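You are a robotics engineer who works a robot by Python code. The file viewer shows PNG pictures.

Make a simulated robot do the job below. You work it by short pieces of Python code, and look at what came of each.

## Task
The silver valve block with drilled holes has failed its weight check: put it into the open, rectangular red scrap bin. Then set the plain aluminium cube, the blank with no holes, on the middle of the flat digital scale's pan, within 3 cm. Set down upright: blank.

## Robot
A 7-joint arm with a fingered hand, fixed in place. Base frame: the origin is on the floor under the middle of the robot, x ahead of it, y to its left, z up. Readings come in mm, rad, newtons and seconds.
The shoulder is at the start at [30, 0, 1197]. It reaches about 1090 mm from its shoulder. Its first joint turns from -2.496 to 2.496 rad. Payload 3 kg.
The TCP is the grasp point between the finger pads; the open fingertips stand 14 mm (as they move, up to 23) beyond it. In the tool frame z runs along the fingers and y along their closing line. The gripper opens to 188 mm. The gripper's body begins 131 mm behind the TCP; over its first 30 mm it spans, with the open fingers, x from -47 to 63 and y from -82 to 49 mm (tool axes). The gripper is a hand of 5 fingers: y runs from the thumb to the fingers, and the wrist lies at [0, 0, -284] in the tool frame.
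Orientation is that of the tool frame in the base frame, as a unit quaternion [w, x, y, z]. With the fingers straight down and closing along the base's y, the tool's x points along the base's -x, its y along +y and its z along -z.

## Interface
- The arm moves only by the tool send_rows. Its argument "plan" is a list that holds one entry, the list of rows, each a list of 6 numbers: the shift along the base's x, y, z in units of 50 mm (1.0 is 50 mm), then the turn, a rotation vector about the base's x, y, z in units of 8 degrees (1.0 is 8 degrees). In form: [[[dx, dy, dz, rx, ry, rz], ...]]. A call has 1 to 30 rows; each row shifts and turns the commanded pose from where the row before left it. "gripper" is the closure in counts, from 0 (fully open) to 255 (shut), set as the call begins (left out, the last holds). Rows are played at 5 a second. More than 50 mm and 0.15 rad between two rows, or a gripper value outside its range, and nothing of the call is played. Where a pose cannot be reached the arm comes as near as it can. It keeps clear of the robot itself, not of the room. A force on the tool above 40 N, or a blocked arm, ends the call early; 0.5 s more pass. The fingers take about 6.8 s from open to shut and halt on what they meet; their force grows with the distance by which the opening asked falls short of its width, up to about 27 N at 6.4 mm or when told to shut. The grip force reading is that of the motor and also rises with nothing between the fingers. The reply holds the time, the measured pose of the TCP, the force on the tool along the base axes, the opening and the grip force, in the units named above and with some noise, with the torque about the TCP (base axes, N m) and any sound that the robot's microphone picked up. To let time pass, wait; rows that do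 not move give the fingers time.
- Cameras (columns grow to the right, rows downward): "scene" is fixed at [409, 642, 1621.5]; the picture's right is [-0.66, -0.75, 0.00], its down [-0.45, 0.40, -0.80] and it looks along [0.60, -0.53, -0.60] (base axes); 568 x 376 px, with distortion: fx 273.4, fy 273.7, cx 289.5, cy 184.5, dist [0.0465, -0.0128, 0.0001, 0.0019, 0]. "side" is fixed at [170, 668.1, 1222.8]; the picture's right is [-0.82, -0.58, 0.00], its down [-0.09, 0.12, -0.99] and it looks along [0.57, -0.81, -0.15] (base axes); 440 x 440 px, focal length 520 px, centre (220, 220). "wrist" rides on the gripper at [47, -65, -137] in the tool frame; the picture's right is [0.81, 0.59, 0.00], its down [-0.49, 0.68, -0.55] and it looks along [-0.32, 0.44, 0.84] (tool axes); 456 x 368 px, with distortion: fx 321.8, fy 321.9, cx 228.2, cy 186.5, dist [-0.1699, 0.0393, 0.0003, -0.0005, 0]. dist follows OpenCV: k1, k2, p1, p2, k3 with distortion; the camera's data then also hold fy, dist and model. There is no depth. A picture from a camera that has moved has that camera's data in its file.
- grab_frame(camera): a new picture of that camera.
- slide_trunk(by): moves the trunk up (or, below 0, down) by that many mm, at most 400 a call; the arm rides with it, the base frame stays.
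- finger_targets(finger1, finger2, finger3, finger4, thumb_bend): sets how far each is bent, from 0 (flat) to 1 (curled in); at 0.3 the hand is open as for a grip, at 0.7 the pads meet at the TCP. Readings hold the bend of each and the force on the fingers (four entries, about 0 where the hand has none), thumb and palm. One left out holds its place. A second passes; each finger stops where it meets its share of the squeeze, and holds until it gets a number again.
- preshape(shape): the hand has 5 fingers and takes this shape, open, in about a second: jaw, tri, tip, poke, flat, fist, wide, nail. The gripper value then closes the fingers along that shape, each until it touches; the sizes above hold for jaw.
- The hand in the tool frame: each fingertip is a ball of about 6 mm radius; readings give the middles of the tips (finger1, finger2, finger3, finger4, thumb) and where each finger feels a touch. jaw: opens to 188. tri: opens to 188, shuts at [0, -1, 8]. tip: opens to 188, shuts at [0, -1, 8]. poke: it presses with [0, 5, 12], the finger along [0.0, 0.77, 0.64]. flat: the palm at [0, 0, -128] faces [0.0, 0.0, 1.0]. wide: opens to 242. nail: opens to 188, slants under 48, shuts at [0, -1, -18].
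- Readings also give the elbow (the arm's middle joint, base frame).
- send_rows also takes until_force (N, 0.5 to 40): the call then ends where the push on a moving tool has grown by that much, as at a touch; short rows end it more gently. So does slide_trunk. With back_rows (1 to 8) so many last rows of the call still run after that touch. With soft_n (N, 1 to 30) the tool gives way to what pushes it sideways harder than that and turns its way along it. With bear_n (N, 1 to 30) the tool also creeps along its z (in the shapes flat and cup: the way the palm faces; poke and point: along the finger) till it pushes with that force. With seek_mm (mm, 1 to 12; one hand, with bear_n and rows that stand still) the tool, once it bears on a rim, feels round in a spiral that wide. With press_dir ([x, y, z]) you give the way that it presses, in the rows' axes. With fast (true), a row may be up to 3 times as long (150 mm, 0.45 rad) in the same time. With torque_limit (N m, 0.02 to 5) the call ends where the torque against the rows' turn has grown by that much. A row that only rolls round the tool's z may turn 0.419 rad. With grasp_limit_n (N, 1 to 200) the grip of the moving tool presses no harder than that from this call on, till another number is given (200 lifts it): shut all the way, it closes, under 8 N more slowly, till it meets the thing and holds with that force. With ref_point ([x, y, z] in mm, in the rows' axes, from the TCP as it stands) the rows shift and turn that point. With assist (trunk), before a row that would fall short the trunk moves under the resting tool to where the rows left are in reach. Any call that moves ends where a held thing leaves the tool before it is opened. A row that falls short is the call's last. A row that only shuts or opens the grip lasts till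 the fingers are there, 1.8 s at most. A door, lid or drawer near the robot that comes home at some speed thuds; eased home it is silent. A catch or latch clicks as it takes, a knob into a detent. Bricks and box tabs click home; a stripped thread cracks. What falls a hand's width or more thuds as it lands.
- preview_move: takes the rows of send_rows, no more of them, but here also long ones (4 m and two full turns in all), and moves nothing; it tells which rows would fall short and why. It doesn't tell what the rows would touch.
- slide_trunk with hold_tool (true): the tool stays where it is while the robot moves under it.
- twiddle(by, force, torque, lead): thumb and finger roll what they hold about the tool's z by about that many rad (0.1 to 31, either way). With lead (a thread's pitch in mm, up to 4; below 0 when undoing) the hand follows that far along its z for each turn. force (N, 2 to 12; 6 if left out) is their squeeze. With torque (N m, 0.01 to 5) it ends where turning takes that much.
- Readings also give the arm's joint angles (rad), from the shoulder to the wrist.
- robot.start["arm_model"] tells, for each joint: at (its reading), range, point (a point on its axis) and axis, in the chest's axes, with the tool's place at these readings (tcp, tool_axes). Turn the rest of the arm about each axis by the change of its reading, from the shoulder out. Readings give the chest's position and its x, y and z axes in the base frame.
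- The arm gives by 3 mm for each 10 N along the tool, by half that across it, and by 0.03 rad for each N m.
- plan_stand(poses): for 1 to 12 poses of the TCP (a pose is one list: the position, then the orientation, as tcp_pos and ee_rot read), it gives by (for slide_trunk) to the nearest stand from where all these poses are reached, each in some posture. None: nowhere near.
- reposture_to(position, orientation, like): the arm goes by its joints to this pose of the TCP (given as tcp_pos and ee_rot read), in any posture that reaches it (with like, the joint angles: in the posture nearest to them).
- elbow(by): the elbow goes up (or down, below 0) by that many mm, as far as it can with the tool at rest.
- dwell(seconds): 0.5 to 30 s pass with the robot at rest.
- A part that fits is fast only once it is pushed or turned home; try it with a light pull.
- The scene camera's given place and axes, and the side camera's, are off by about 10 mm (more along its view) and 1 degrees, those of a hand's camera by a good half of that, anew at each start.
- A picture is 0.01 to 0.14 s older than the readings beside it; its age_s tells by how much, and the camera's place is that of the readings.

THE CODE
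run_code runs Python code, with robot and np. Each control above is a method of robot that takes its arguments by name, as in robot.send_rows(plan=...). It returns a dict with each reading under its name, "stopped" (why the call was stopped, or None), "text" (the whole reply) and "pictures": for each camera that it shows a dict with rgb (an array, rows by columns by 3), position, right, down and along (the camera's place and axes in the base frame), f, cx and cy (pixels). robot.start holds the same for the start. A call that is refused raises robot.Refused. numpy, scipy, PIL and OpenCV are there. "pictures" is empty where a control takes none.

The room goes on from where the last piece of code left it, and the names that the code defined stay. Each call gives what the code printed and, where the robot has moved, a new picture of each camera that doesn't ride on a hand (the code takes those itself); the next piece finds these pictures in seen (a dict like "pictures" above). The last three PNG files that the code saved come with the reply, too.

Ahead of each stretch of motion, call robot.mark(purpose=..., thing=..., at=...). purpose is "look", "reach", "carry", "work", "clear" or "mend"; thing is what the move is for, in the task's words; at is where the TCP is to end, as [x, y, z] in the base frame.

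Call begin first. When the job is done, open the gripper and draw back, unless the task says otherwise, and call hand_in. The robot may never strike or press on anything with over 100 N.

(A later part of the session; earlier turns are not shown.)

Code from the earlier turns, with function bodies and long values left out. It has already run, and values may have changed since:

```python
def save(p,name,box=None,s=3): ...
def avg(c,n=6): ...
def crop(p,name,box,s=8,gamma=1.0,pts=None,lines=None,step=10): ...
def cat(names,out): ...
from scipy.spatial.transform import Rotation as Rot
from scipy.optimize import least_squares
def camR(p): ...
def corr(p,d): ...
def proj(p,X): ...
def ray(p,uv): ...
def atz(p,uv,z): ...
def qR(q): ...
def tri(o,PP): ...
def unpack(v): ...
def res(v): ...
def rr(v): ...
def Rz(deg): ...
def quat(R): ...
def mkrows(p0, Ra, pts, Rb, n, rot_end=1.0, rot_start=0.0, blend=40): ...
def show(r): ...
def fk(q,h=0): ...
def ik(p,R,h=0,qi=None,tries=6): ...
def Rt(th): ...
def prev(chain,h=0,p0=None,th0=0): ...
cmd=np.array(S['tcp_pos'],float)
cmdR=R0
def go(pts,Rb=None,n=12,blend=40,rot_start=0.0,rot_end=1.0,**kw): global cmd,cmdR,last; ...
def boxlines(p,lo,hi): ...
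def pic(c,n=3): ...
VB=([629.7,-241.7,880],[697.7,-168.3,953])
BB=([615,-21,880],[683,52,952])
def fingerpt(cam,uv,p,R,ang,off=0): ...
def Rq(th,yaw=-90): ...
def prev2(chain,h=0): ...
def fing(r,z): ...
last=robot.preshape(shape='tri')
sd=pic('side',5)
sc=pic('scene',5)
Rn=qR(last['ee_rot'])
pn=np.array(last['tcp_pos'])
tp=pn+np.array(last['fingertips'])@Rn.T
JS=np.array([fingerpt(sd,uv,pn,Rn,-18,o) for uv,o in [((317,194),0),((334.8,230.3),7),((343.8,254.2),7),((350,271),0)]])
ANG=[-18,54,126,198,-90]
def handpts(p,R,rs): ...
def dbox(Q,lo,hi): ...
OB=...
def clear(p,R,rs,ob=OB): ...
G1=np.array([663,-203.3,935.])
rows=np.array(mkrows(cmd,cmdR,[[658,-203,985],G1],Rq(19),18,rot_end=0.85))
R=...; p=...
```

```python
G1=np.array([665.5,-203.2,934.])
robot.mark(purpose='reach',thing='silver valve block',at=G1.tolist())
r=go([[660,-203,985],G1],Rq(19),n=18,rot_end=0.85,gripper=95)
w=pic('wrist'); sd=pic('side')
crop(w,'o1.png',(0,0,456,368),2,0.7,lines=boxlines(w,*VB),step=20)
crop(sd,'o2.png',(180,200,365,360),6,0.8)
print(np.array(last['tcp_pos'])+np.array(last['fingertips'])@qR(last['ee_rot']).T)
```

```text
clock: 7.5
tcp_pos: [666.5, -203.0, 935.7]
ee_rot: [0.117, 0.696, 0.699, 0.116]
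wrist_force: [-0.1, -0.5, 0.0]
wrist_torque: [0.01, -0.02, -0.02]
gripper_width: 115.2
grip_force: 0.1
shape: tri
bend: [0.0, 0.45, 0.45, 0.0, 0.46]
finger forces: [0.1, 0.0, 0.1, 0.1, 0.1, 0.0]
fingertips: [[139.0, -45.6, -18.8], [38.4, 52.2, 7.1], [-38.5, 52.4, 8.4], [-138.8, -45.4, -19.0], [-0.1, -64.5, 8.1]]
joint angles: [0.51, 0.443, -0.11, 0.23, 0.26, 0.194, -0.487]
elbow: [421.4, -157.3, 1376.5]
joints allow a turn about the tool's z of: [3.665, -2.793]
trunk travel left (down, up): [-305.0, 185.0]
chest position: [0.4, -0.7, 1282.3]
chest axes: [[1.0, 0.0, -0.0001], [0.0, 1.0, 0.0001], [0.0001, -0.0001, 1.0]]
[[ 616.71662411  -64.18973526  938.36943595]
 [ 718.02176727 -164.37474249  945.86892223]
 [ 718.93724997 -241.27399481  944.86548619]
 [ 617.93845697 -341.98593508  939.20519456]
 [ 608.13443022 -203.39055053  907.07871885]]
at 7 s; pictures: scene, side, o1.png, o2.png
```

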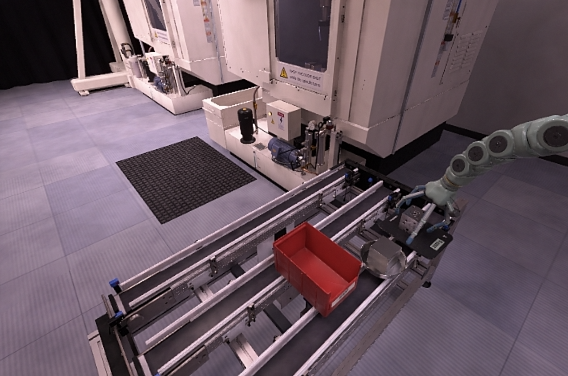

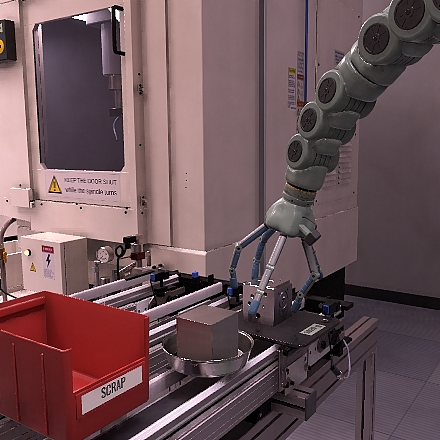

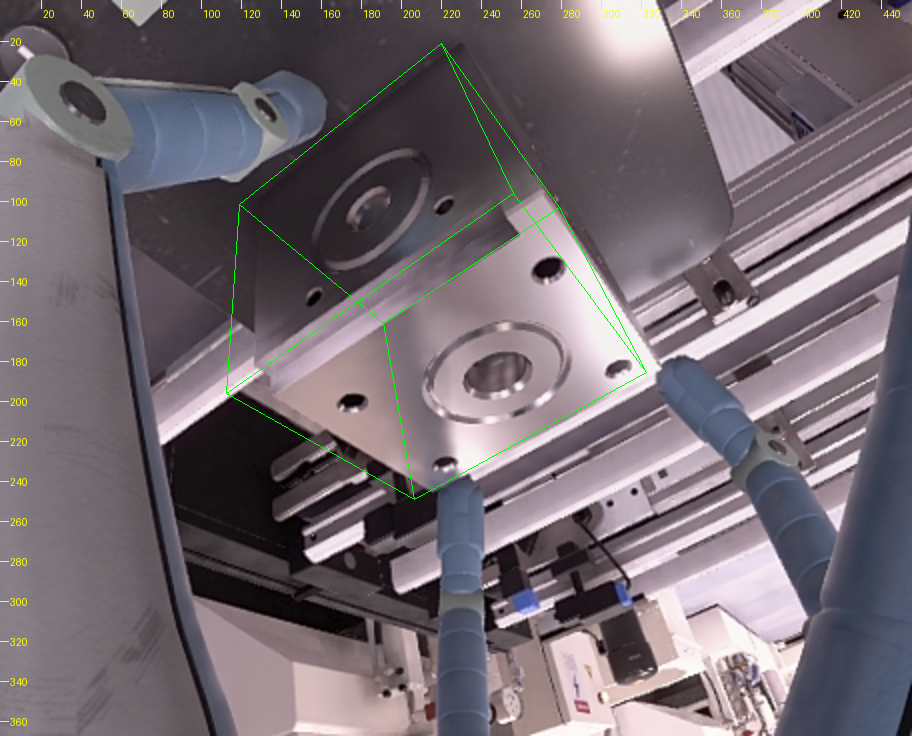

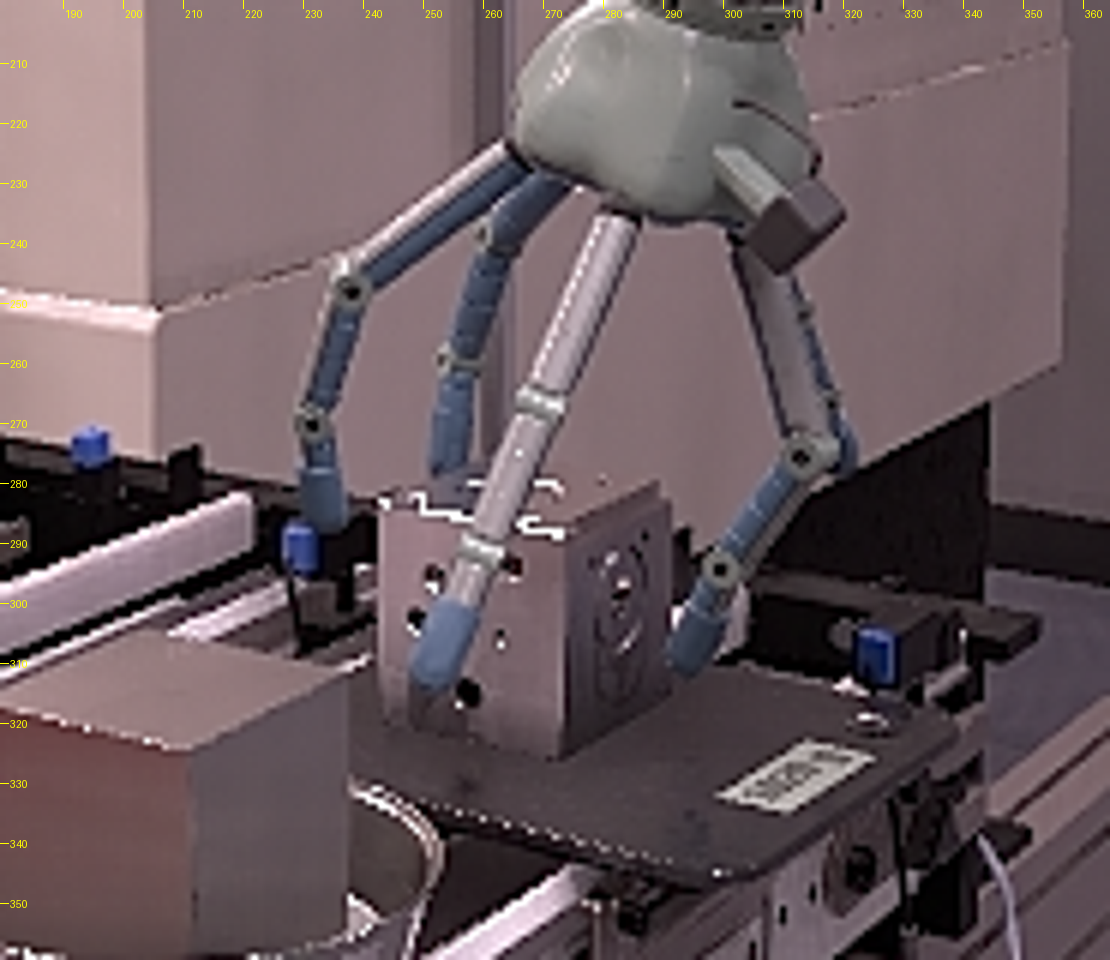

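```python
d=np.array([0,1.0,-1.5])
rows=[list(d/50)+[0,0,0]]+[[0]*6]*9
last=robot.send_rows(plan=[rows],gripper=255); cmd=cmd+d; print(last['text'])
w=pic('wrist'); sd=pic('side'); Wg=w
crop(w,'o1.png',(0,0,456,368),2,0.7,step=20)
crop(sd,'o2.png',(180,200,365,360),6,0.8)
print(np.array(last['tcp_pos'])+np.array(last['fingertips'])@qR(last['ee_rot']).T)
```

```text
clock: 9.9
tcp_pos: [666.8, -202.7, 932.9]
ee_rot: [0.116, 0.697, 0.699, 0.113]
wrist_force: [2.4, 0.6, 0.4]
mean force: [0.99, -0.09, 0.03]
wrist_torque: [0.04, 0.23, -0.03]
gripper_width: 76.6
grip_force: 27.0
shape: tri
bend: [0.1, 0.54, 0.54, 0.1, 0.54]
finger forces: [0.0, 15.3, 15.4, 0.0, 28.3, 0.0]
fingertips: [[123.9, -40.3, -6.2], [25.6, 36.6, 6.7], [-26.5, 36.4, 6.7], [-122.9, -40.1, -6.2], [-0.3, -44.2, 6.9]]
touch: [-, [26.0, 32.6, 6.4], [-25.9, 33.1, 6.1], -, [0.1, -40.9, 8.2]]
joint angles: [0.506, 0.447, -0.11, 0.227, 0.25, 0.197, -0.473]
elbow: [423.0, -156.1, 1377.0]
joints allow a turn about the tool's z of: [3.665, -2.793]
trunk travel left (down, up): [-305.0, 185.0]
chest position: [0.5, -0.6, 1282.4]
chest axes: [[1.0, 0.0, -0.0002], [0.0, 1.0, 0.0], [0.0002, 0.0, 1.0]]
[[ 626.37072809  -78.91861308  925.32489439]
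 [ 703.56844104 -176.99805713  938.12511975]
 [ 703.48852429 -229.09807562  938.30312771]
 [ 627.07943006 -325.71471136  926.53469457]
 [ 627.12169023 -203.17939099  912.24226736]]
at 10 s; pictures: scene, side, o1.png, o2.png
```

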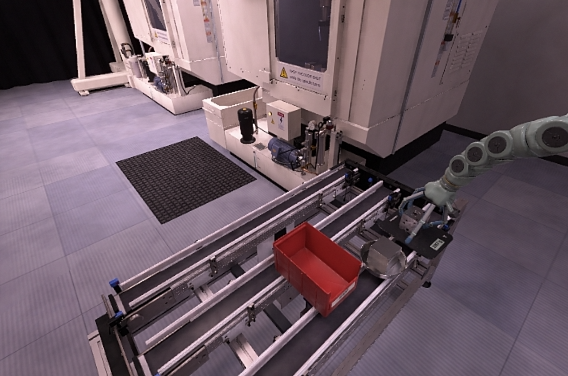

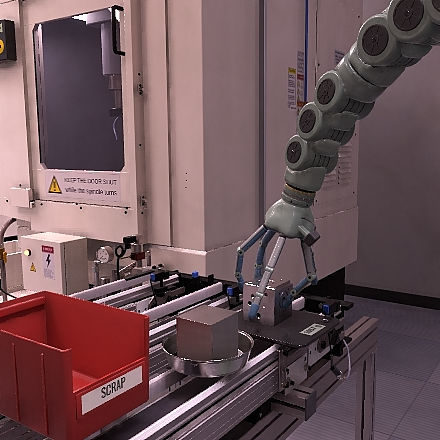

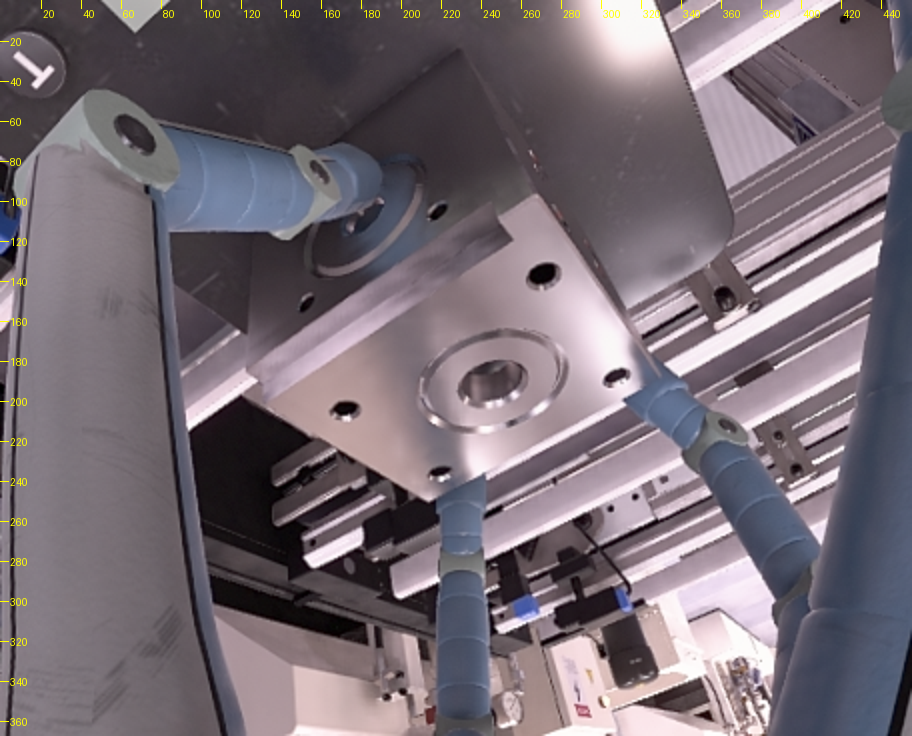

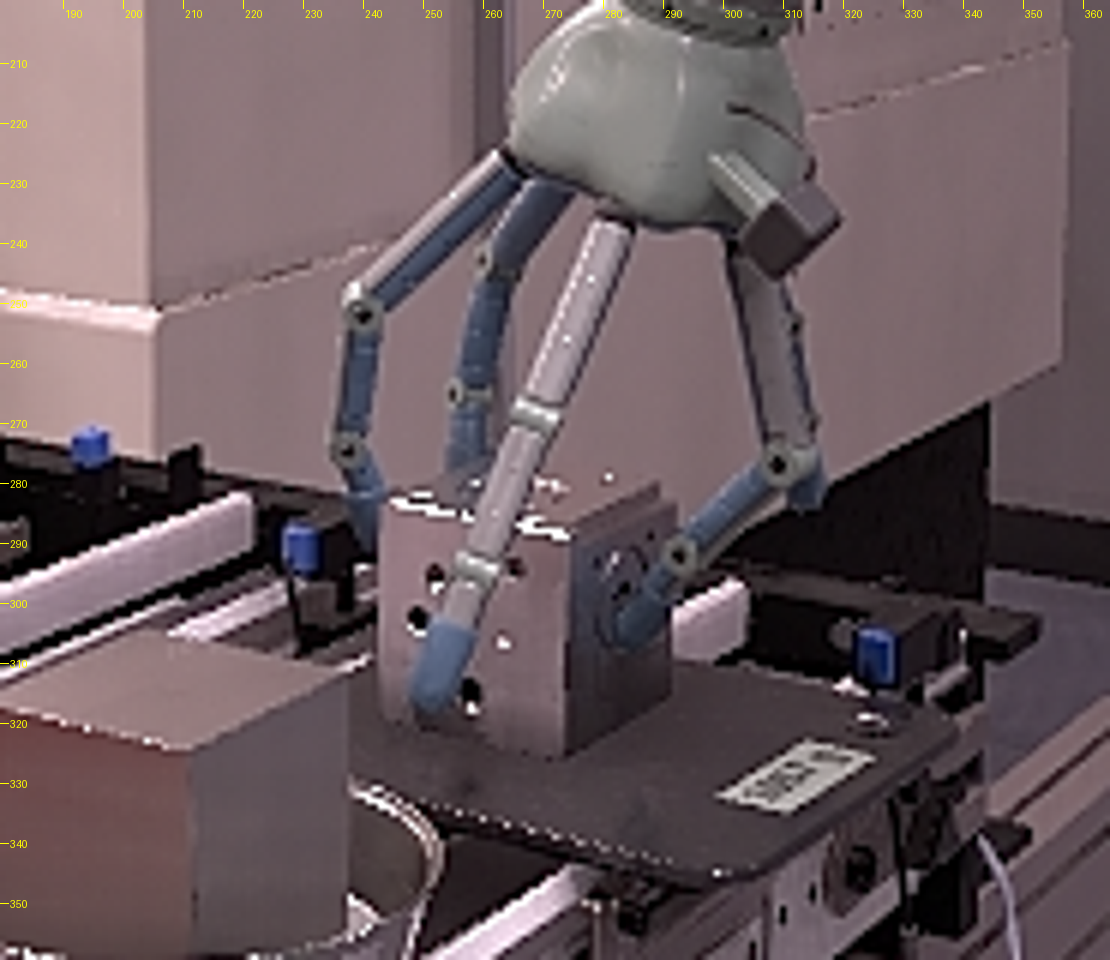

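```python
JS0=JS.copy()
print(fing(145.5,-18.5).round(1),fing(130,-6.2).round(1))
JS=fing(130,-6.2)
for x,th in [(747,21),(752,22.5)]:
  for z in [930,925,922,919]:
    print(x,th,z,clear([x,223.5,z],Rq(th),[None,45,45,None,45]))
JS1=JS.copy(); JS=JS0
for x,th in [(747,21),(752,22.5)]:
  for z in [930,925,922,919]:
    print(x,th,z,clear([x,223.5,z],Rq(th),[None,45,45,None,45]))
```

```text
[[  37.  -134. ]
 [  87.   -80.8]
 [ 119.8  -45.8]
 [ 144.5  -19.6]] [[  37.  -134. ]
 [  80.   -75. ]
 [ 108.2  -36.2]
 [ 129.4   -7.1]]
747 21 930 {'wallR': -1.3, 'wallL': -1.3, 'front': 12.0, 'back': 70.5, 'blank': 47.1, 'dish': 15.7}
747 21 925 {'wallR': -4.1, 'wallL': -4.1, 'front': 9.6, 'back': 70.5, 'blank': 47.1, 'dish': 11.9}
747 21 922 {'wallR': -5.7, 'wallL': -5.7, 'front': 8.2, 'back': 70.5, 'blank': 47.1, 'dish': 9.9}
747 21 919 {'wallR': -6.4, 'wallL': -6.4, 'front': 6.7, 'back': 70.5, 'blank': 47.1, 'dish': 8.3}
752 22.5 930 {'wallR': -2.1, 'wallL': -2.1, 'front': 15.1, 'back': 66.5, 'blank': 49.7, 'dish': 15.0}
752 22.5 925 {'wallR': -4.6, 'wallL': -4.6, 'front': 12.6, 'back': 66.5, 'blank': 49.7, 'dish': 11.3}
752 22.5 922 {'wallR': -6.4, 'wallL': -6.4, 'front': 11.1, 'back': 66.5, 'blank': 49.7, 'dish': 9.5}
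752 22.5 919 {'wallR': -7.0, 'wallL': -7.0, 'front': 9.6, 'back': 66.5, 'blank': 49.7, 'dish': 8.0}
747 21 930 {'wallR': 9.5, 'wallL': 9.5, 'front': 12.0, 'back': 70.5, 'blank': 31.2, 'dish': 18.9}
747 21 925 {'wallR': 6.1, 'wallL': 6.1, 'front': 9.6, 'back': 70.5, 'blank': 31.2, 'dish': 13.9}
747 21 922 {'wallR': 4.1, 'wallL': 4.1, 'front': 8.2, 'back': 70.5, 'blank': 31.2, 'dish': 10.9}
747 21 919 {'wallR': 2.1, 'wallL': 2.1, 'front': 6.7, 'back': 70.5, 'blank': 31.2, 'dish': 7.9}
752 22.5 930 {'wallR': 8.5, 'wallL': 8.5, 'front': 15.1, 'back': 66.5, 'blank': 33.6, 'dish': 17.7}
752 22.5 925 {'wallR': 5.2, 'wallL': 5.2, 'front': 12.6, 'back': 66.5, 'blank': 33.6, 'dish': 12.7}
752 22.5 922 {'wallR': 3.1, 'wallL': 3.1, 'front': 11.1, 'back': 66.5, 'blank': 33.6, 'dish': 9.7}
752 22.5 919 {'wallR': 1.1, 'wallL': 1.1, 'front': 9.6, 'back': 66.5, 'blank': 33.6, 'dish': 6.7}
at 10 s; pictures: none, as the robot has not moved
```

```python
last=robot.finger_targets(finger1=0,finger4=0); print(last['text'])
```

```text
clock: 10.8
tcp_pos: [666.8, -202.7, 932.9]
ee_rot: [0.116, 0.697, 0.699, 0.113]
wrist_force: [3.0, -0.4, 0.3]
mean force: [2.53, -0.14, 0.5]
wrist_torque: [0.0, 0.2, -0.02]
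gripper_width: 122.9
grip_force: 29.5
shape: fingers
bend: [0.0, 0.54, 0.54, 0.0, 0.54]
finger forces: [0.0, 15.2, 15.5, 0.0, 28.4, 0.1]
fingertips: [[135.2, -44.9, -17.0], [25.6, 36.6, 6.7], [-26.5, 36.4, 6.7], [-136.4, -44.1, -17.1], [-0.3, -44.2, 6.9]]
touch: [-, [26.4, 33.2, 6.1], [-26.4, 32.8, 6.1], -, [-0.5, -40.6, 7.9]]
joint angles: [0.506, 0.447, -0.11, 0.227, 0.25, 0.197, -0.473]
elbow: [423.0, -156.1, 1377.0]
trunk travel left (down, up): [-305.0, 185.0]
chest position: [0.5, -0.6, 1282.4]
chest axes: [[1.0, 0.0, -0.0002], [0.0, 1.0, 0.0], [0.0002, 0.0, 1.0]]
at 11 s; pictures: scene, side
```

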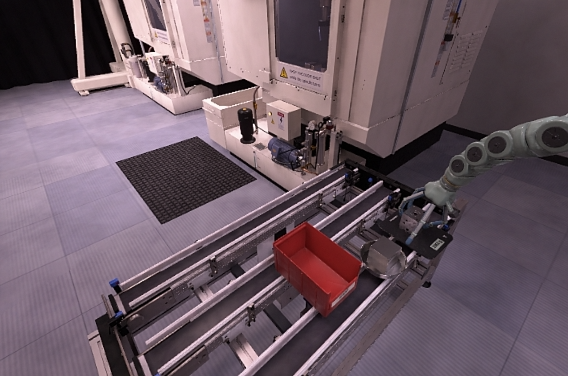

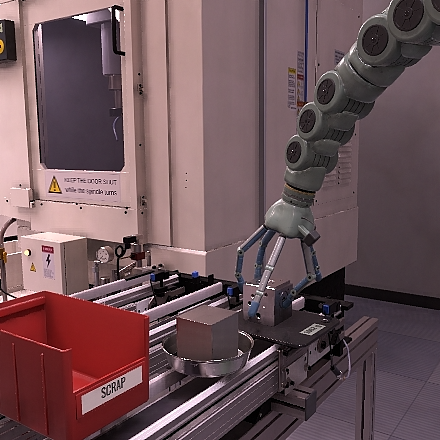

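```python
B1=np.array([748,223.5,922.])
robot.mark(purpose='carry',thing='silver valve block',at=B1.tolist())
r=go([cmd+[0,0,45]],n=5)
w=pic('wrist'); sd=pic('side')
crop(w,'o1.png',(0,0,456,368),2,0.7,step=20)
crop(sd,'o2.png',(180,200,365,360),6,0.8)
```

```text
clock: 13.0
tcp_pos: [667.0, -202.6, 978.3]
ee_rot: [0.117, 0.697, 0.698, 0.116]
wrist_force: [-0.6, 0.3, -9.4]
wrist_torque: [0.0, -0.01, -0.01]
gripper_width: 123.0
grip_force: 26.7
shape: fingers
bend: [0.0, 0.56, 0.56, 0.0, 0.54]
finger forces: [0.0, 12.7, 13.1, 0.1, 28.0, 0.1]
fingertips: [[135.2, -44.9, -17.0], [23.9, 32.0, 7.5], [-23.4, 31.6, 6.6], [-136.4, -44.1, -17.1], [-0.3, -44.2, 6.9]]
touch: [-, [23.5, 29.5, 6.7], [-22.5, 28.6, 7.2], -, [0.4, -40.7, 7.0]]
joint angles: [0.499, 0.408, -0.106, 0.241, 0.274, 0.213, -0.483]
elbow: [415.5, -150.6, 1414.2]
joints allow a turn about the tool's z of: [3.491, -2.793]
trunk travel left (down, up): [-305.0, 185.0]
chest position: [0.8, -0.7, 1282.3]
chest axes: [[1.0, 0.0, -0.0005], [0.0, 1.0, 0.0001], [0.0005, -0.0001, 1.0]]
at 13 s; pictures: scene, side, o1.png, o2.png
```

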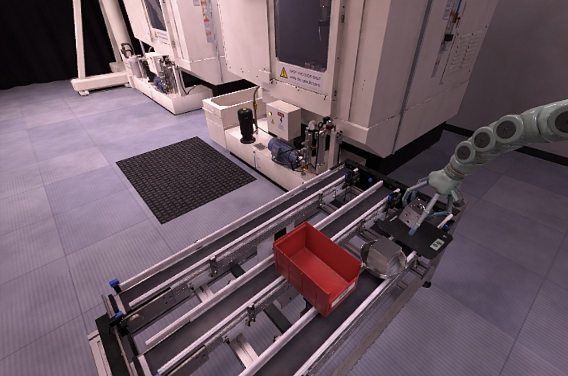

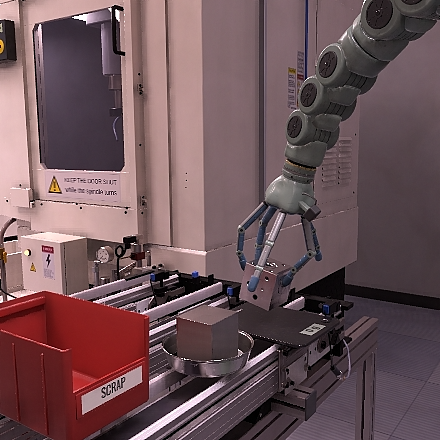

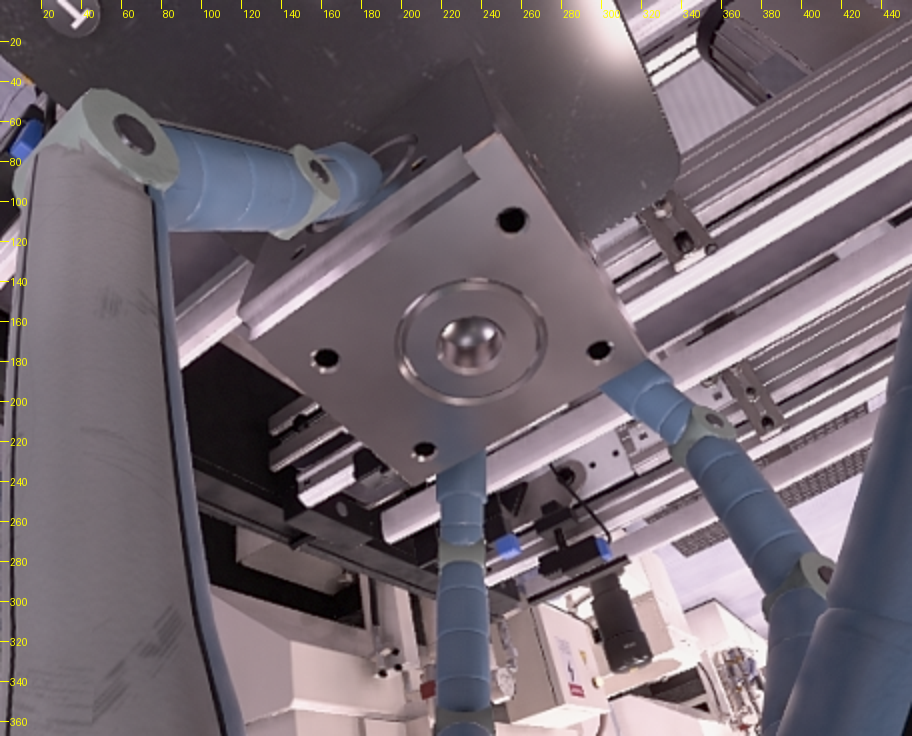

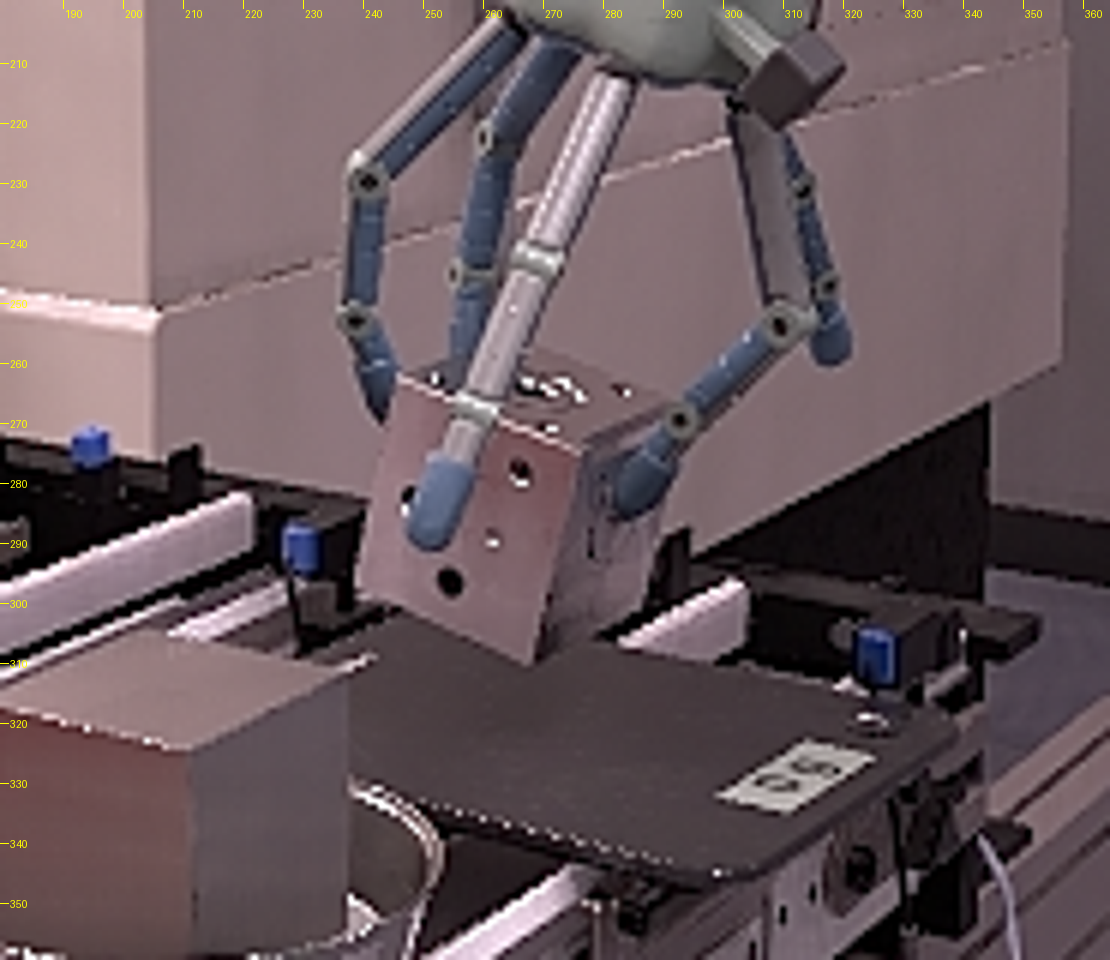

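```python
Rn=qR(last['ee_rot']); pn=np.array(last['tcp_pos'])
def aty(p,uv,y):
    d=ray(p,uv); return p['position']+d*(y-p['position'][1])/d[1]
C=np.array([aty(sd,uv,-168) for uv in [(245.5,262),(276.5,274.5),(268,310.3),(238.7,298.3)]])
print(C.round(1)); print((C-pn).round(1)); CT=(C-pn)@Rn; print(CT.round(1))
for i in range(4):
    d=C[(i+1)%4]-C[i]; print(np.linalg.norm(d).round(1),np.degrees(np.arctan2(d[2],d[0])).round(1))
Wl=w
print((CT@Rq(20).T).round(1))
JS=np.array([[37,-134],[88,-80.5],[118.5,-44],[142.8,-17]])
for x,th in [(738,19),(742,20),(745,20.5)]:
  for z in [940,935,930]:
    print(x,th,z,clear([x,223.5,z],Rq(th),[None,58,58,None,56]))
  print(prev2([([675,-195,1080],Rq(19)),([x,223,1085],Rq(th)),([x,223,930],Rq(th))]))
```

```text
[[ 691.  -168.   995.9]
 [ 623.3 -168.   980.9]
 [ 640.6 -168.   908.8]
 [ 706.5 -168.   921.1]]
[[ 24.   34.6  17.6]
 [-43.7  34.6   2.6]
 [-26.4  34.6 -69.5]
 [ 39.5  34.6 -57.2]]
[[ 34.5  28.5  -8.9]
 [ 34.6 -40.4 -16.7]
 [ 34.7 -47.4  57.1]
 [ 34.6  18.9  66.9]]
69.4 -167.5
74.1 -76.5
67.0 10.5
76.4 101.7
[[ 23.7  34.5  18.1]
 [-43.7  34.6   1.9]
 [-25.1  34.7 -69.9]
 [ 40.6  34.6 -56.4]]
738 19 940 {'wallR': 14.7, 'wallL': 14.7, 'front': 3.4, 'back': 71.7, 'blank': 29.5, 'dish': 30.7}
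738 19 935 {'wallR': 11.6, 'wallL': 11.6, 'front': 0.2, 'back': 71.7, 'blank': 29.5, 'dish': 25.7}
738 19 930 {'wallR': 8.6, 'wallL': 8.6, 'front': -1.7, 'back': 71.7, 'blank': 29.5, 'dish': 20.7}
every row is in reach
742 20 940 {'wallR': 14.1, 'wallL': 14.1, 'front': 5.5, 'back': 68.5, 'blank': 30.6, 'dish': 29.9}
742 20 935 {'wallR': 11.0, 'wallL': 11.0, 'front': 3.4, 'back': 68.5, 'blank': 30.6, 'dish': 24.9}
742 20 930 {'wallR': 8.0, 'wallL': 8.0, 'front': 1.5, 'back': 68.5, 'blank': 30.6, 'dish': 19.9}
every row is in reach
745 20.5 940 {'wallR': 13.8, 'wallL': 13.8, 'front': 7.8, 'back': 65.9, 'blank': 31.6, 'dish': 29.5}
745 20.5 935 {'wallR': 10.7, 'wallL': 10.7, 'front': 5.9, 'back': 65.9, 'blank': 31.6, 'dish': 24.5}
745 20.5 930 {'wallR': 7.7, 'wallL': 7.7, 'front': 3.9, 'back': 65.9, 'blank': 31.6, 'dish': 19.5}
every row is in reach
at 13 s; pictures: scene, side
```

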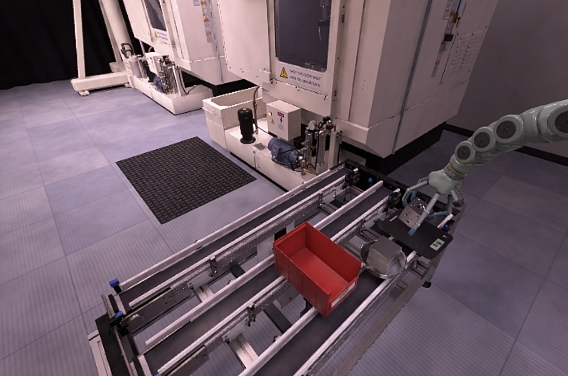

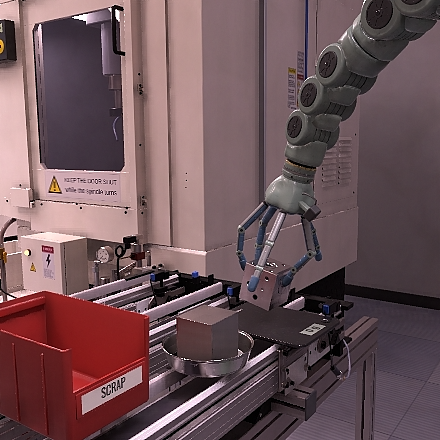

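```python
B1=np.array([744,223.5,939.])
robot.mark(purpose='carry',thing='silver valve block',at=B1.tolist())
r=go([[668,-195,1088],[744,223.5,1090],[744,223.5,958]],Rq(20),n=28,blend=50,rot_end=0.7)
w=pic('wrist'); sd=pic('side'); sc=pic('scene')
crop(w,'o1.png',(0,0,456,368),2,0.7,step=20)
crop(sd,'o2.png',(0,200,220,440),4,0.8)
crop(sc,'o3.png',(265,180,400,325),6,0.7)
```

```text
clock: 19.5
tcp_pos: [744.6, 223.8, 957.6]
ee_rot: [0.122, 0.697, 0.696, 0.121]
wrist_force: [-0.2, 0.1, -9.4]
wrist_torque: [0.02, 0.0, -0.03]
gripper_width: 123.0
grip_force: 27.6
shape: fingers
bend: [0.0, 0.56, 0.56, 0.0, 0.53]
finger forces: [0.0, 12.9, 13.3, 0.0, 28.7, 0.1]
fingertips: [[135.2, -44.9, -17.0], [23.4, 32.5, 7.4], [-23.4, 31.6, 6.6], [-136.4, -44.1, -17.1], [-0.3, -44.2, 6.9]]
touch: [-, [23.0, 28.6, 7.6], [-22.9, 27.7, 7.3], -, [-0.1, -42.1, 6.9]]
joint angles: [-0.188, 0.583, -0.119, -0.03, -0.192, 0.4, 0.459]
elbow: [454.6, 145.7, 1300.7]
joints allow a turn about the tool's z of: [2.618, -3.316]
trunk travel left (down, up): [-305.0, 185.0]
chest position: [1.1, 0.0, 1280.8]
chest axes: [[1.0, 0.0, -0.0006], [0.0, 1.0, -0.0002], [0.0006, 0.0002, 1.0]]
at 20 s; pictures: scene, side, o1.png, o2.png, o3.png
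```

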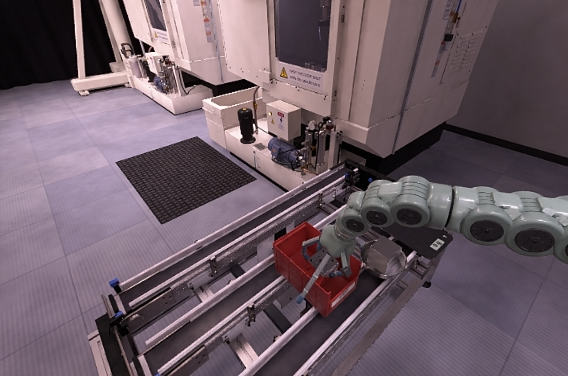

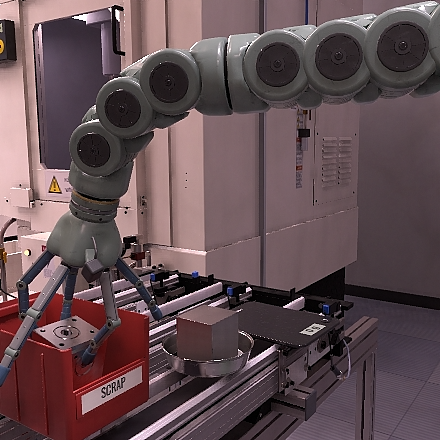

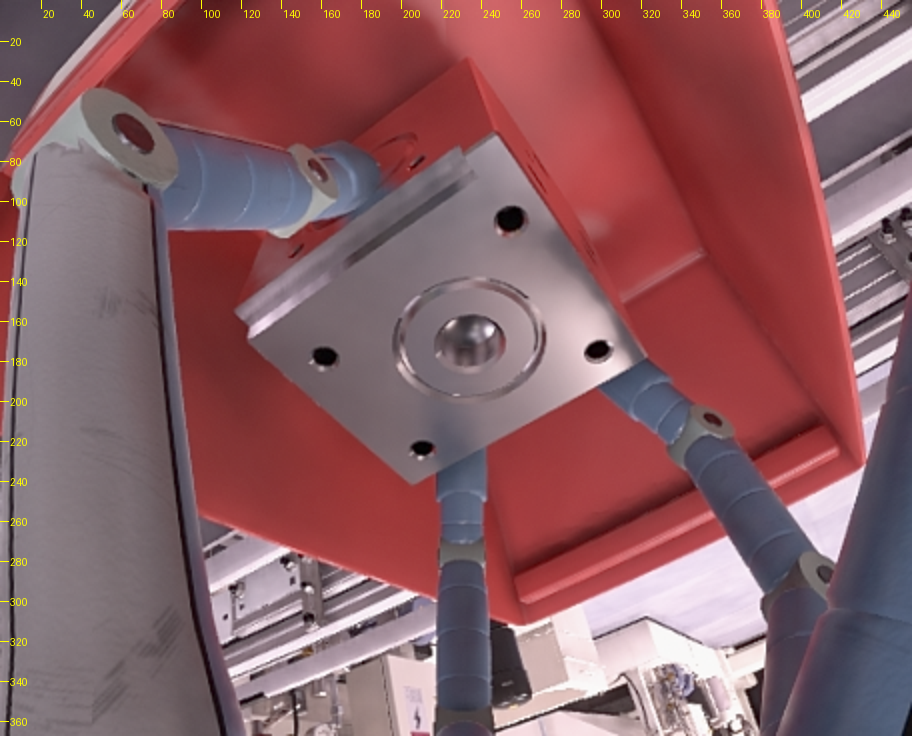

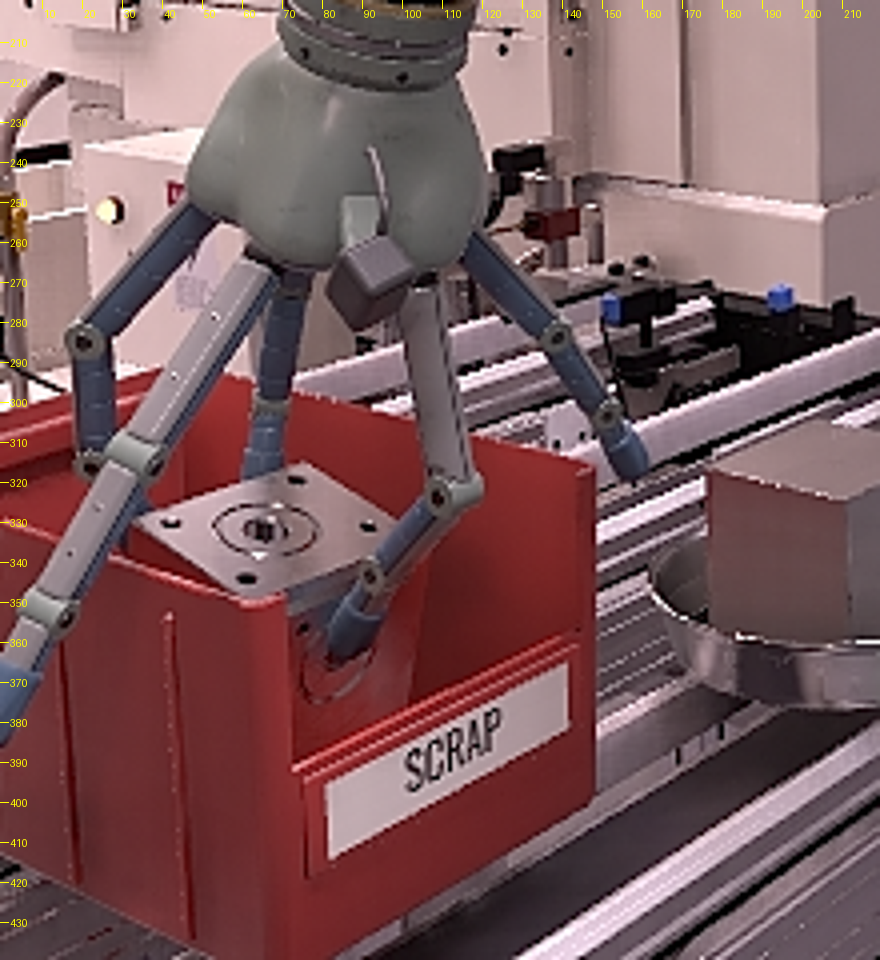

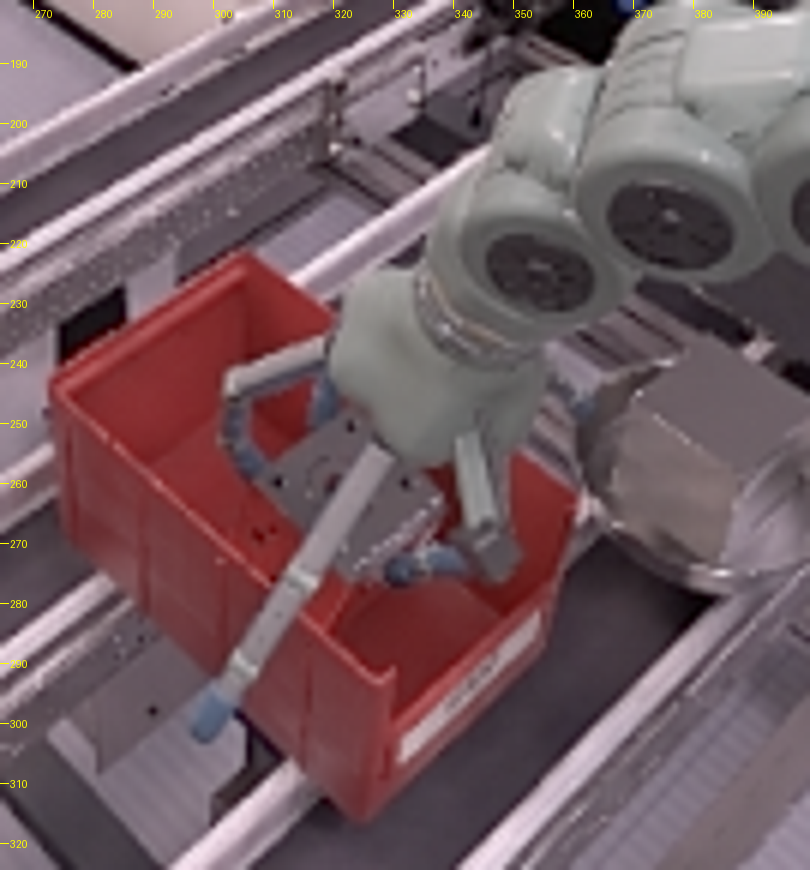

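```python
r=go([[744,223.5,930]],n=9,until_force=7)
sd=pic('side'); w=pic('wrist')
crop(w,'o1.png',(0,0,456,368),2,0.7,step=20)
crop(sd,'o2.png',(0,200,220,440),4,0.8)
```

```text
clock: 21.7
tcp_pos: [744.4, 222.5, 939.1]
ee_rot: [0.122, 0.696, 0.696, 0.122]
wrist_force: [0.4, -0.8, -7.2]
wrist_torque: [0.0, 0.04, 0.03]
gripper_width: 123.0
grip_force: 28.4
shape: fingers
bend: [0.0, 0.56, 0.56, 0.0, 0.53]
finger forces: [0.0, 13.7, 14.4, 0.0, 28.8, 0.1]
fingertips: [[135.2, -44.9, -17.0], [23.4, 32.5, 7.4], [-23.4, 31.6, 6.6], [-136.4, -44.1, -17.1], [-0.3, -44.2, 6.9]]
touch: [-, [22.6, 29.5, 6.8], [-22.7, 29.9, 7.9], -, [0.0, -42.0, 6.5]]
joint angles: [-0.274, 0.585, -0.059, -0.017, -0.166, 0.379, 0.433]
elbow: [451.5, 152.8, 1295.5]
joints allow a turn about the tool's z of: [2.618, -3.316]
trunk travel left (down, up): [-304.0, 186.0]
chest position: [0.1, -1.0, 1281.2]
chest axes: [[1.0, 0.0, -0.0005], [0.0, 1.0, -0.0002], [0.0005, 0.0002, 1.0]]
stopped in row 8: the force on the tool changed by as much as was asked; the commanded pose now lies on the row's line, as far along as the tool got
at 22 s; pictures: scene, side, o1.png, o2.png
```

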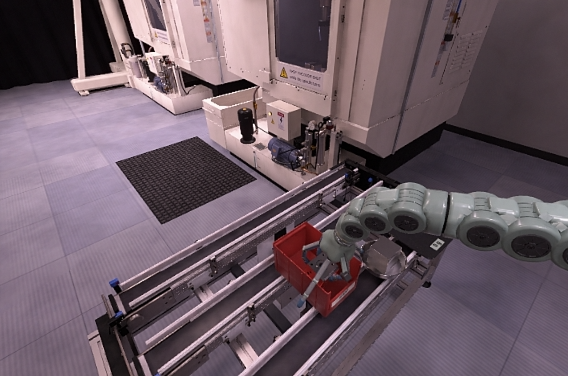

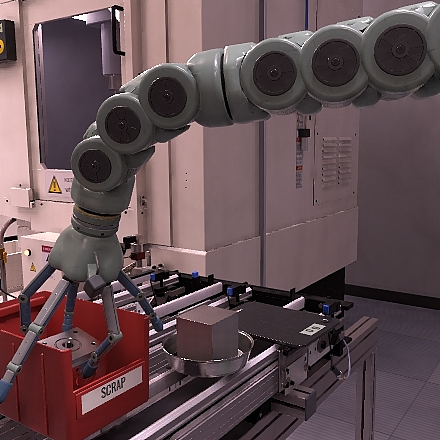

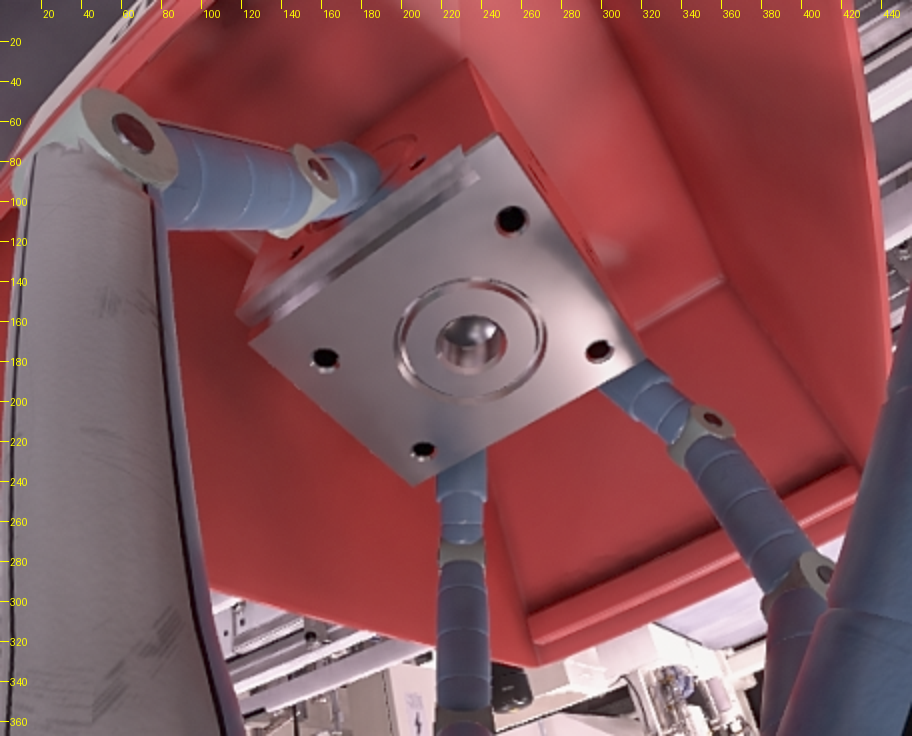

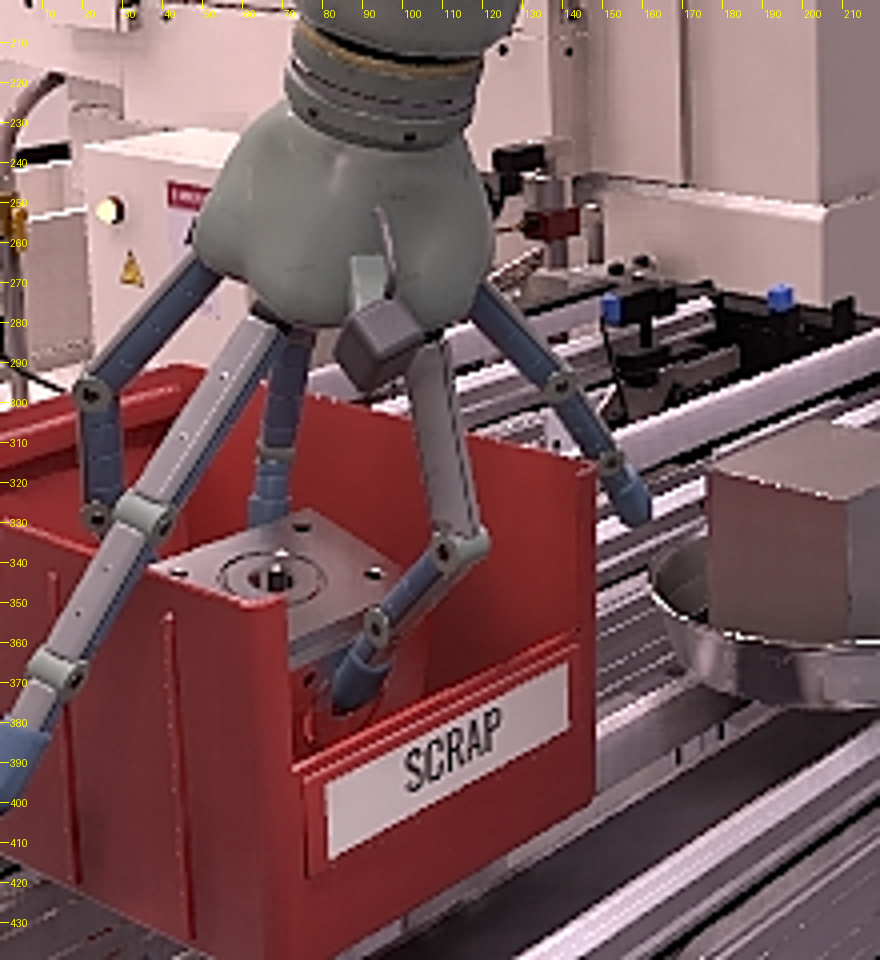

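```python
cmd=np.array([744,223.5,939.1]); cmdR=Rq(20)
robot.mark(purpose='clear',thing='silver valve block',at=[738,223.5,1050])
last=robot.finger_targets(finger2=0.44,finger3=0.44,thumb_bend=0.49); print(last['text'])
sd=pic('side'); w=pic('wrist')
crop(w,'o1.png',(0,0,456,368),2,0.7,step=20)
crop(sd,'o2.png',(0,200,220,440),4,0.8)
```

```text
clock: 22.8
tcp_pos: [744.2, 222.1, 938.8]
ee_rot: [0.122, 0.697, 0.696, 0.124]
wrist_force: [1.2, -0.3, 0.7]
mean force: [0.32, -0.36, -1.7]
wrist_torque: [0.02, 0.01, 0.01]
gripper_width: 123.4
grip_force: 0.0
shape: fingers
bend: [0.0, 0.44, 0.44, 0.0, 0.48]
finger forces: [0.0, 0.0, 0.0, 0.1, 0.0, 0.1]
fingertips: [[135.2, -44.9, -17.0], [40.9, 55.3, 6.4], [-40.4, 54.8, 7.1], [-136.4, -44.1, -17.1], [-0.1, -55.4, 7.5]]
joint angles: [-0.272, 0.583, -0.059, -0.014, -0.166, 0.375, 0.435]
elbow: [451.5, 149.7, 1297.0]
trunk travel left (down, up): [-304.0, 186.0]
chest position: [1.0, -0.6, 1280.4]
chest axes: [[1.0, 0.0, 0.0], [0.0, 1.0, 0.0], [0.0, 0.0, 1.0]]
at 23 s; pictures: scene, side, o1.png, o2.png
```

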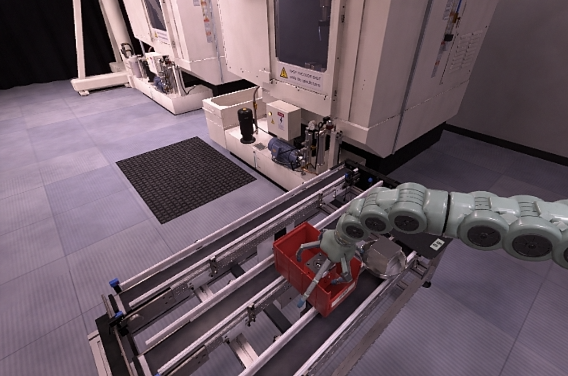

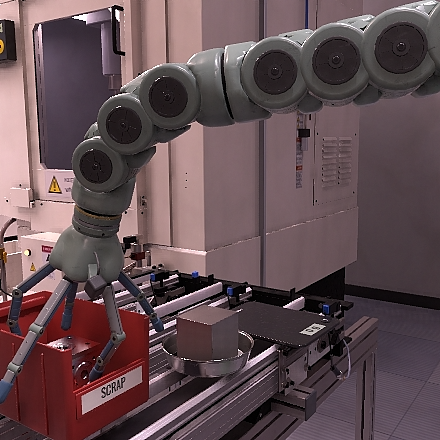

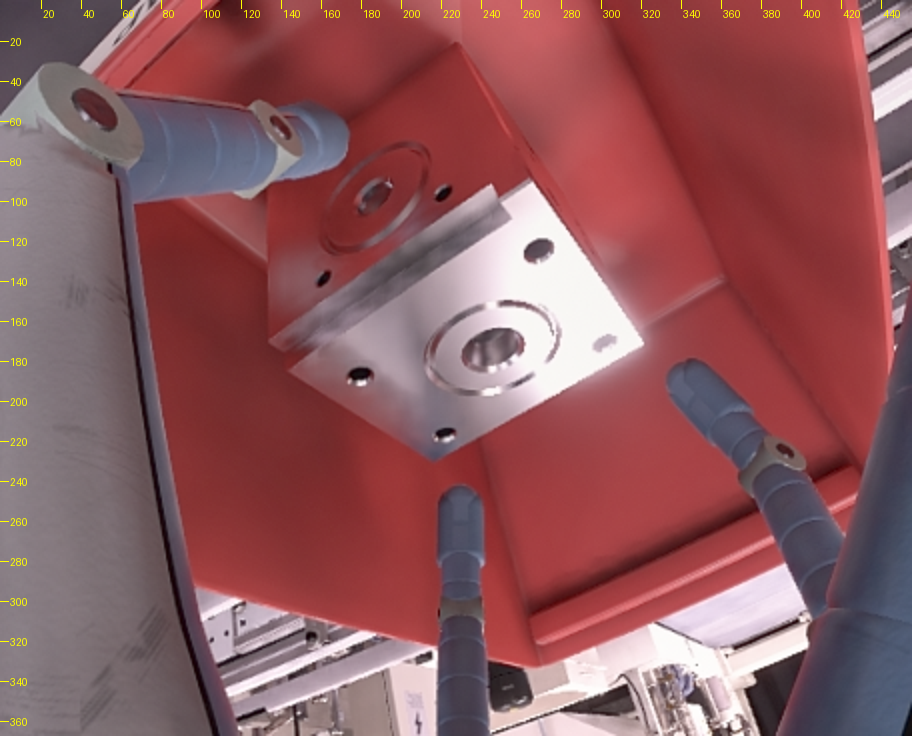

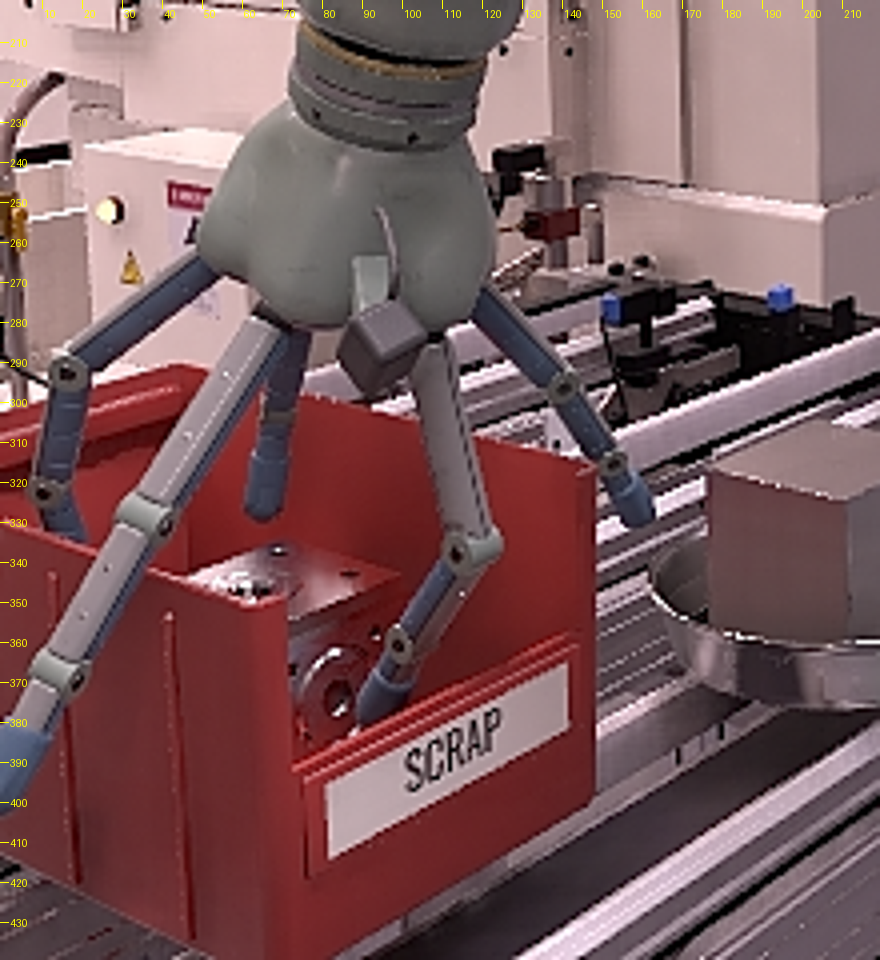

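```python
for th in [0,2,3,4,5,6,7]:
    print(th,prev2([([738,223,1050],Rq(20)),([650,17,1030],Rq(th)),([653,17,932],Rq(th)),([653,17,990],Rq(th)),([660,-202,990],Rq(th)),([660,-202,928],Rq(th)),([645,-202,1050],Rq(th))])[:200])
sc=pic('scene'); crop(sd,'o2.png',(155,265,355,385),6,0.8)
```

```text
0 would fall short: row 5, 6, 7 (row 5: the arm can't take that pose from this posture; short by 31.0 mm and 0.0 rad; another posture of the arm reaches the last pose; with assist the robot looks for a 
2 every row is in reach
3 every row is in reach
4 every row is in reach
5 every row is in reach
6 every row is in reach
7 every row is in reach
at 23 s; pictures: scene, side, o2.png
```

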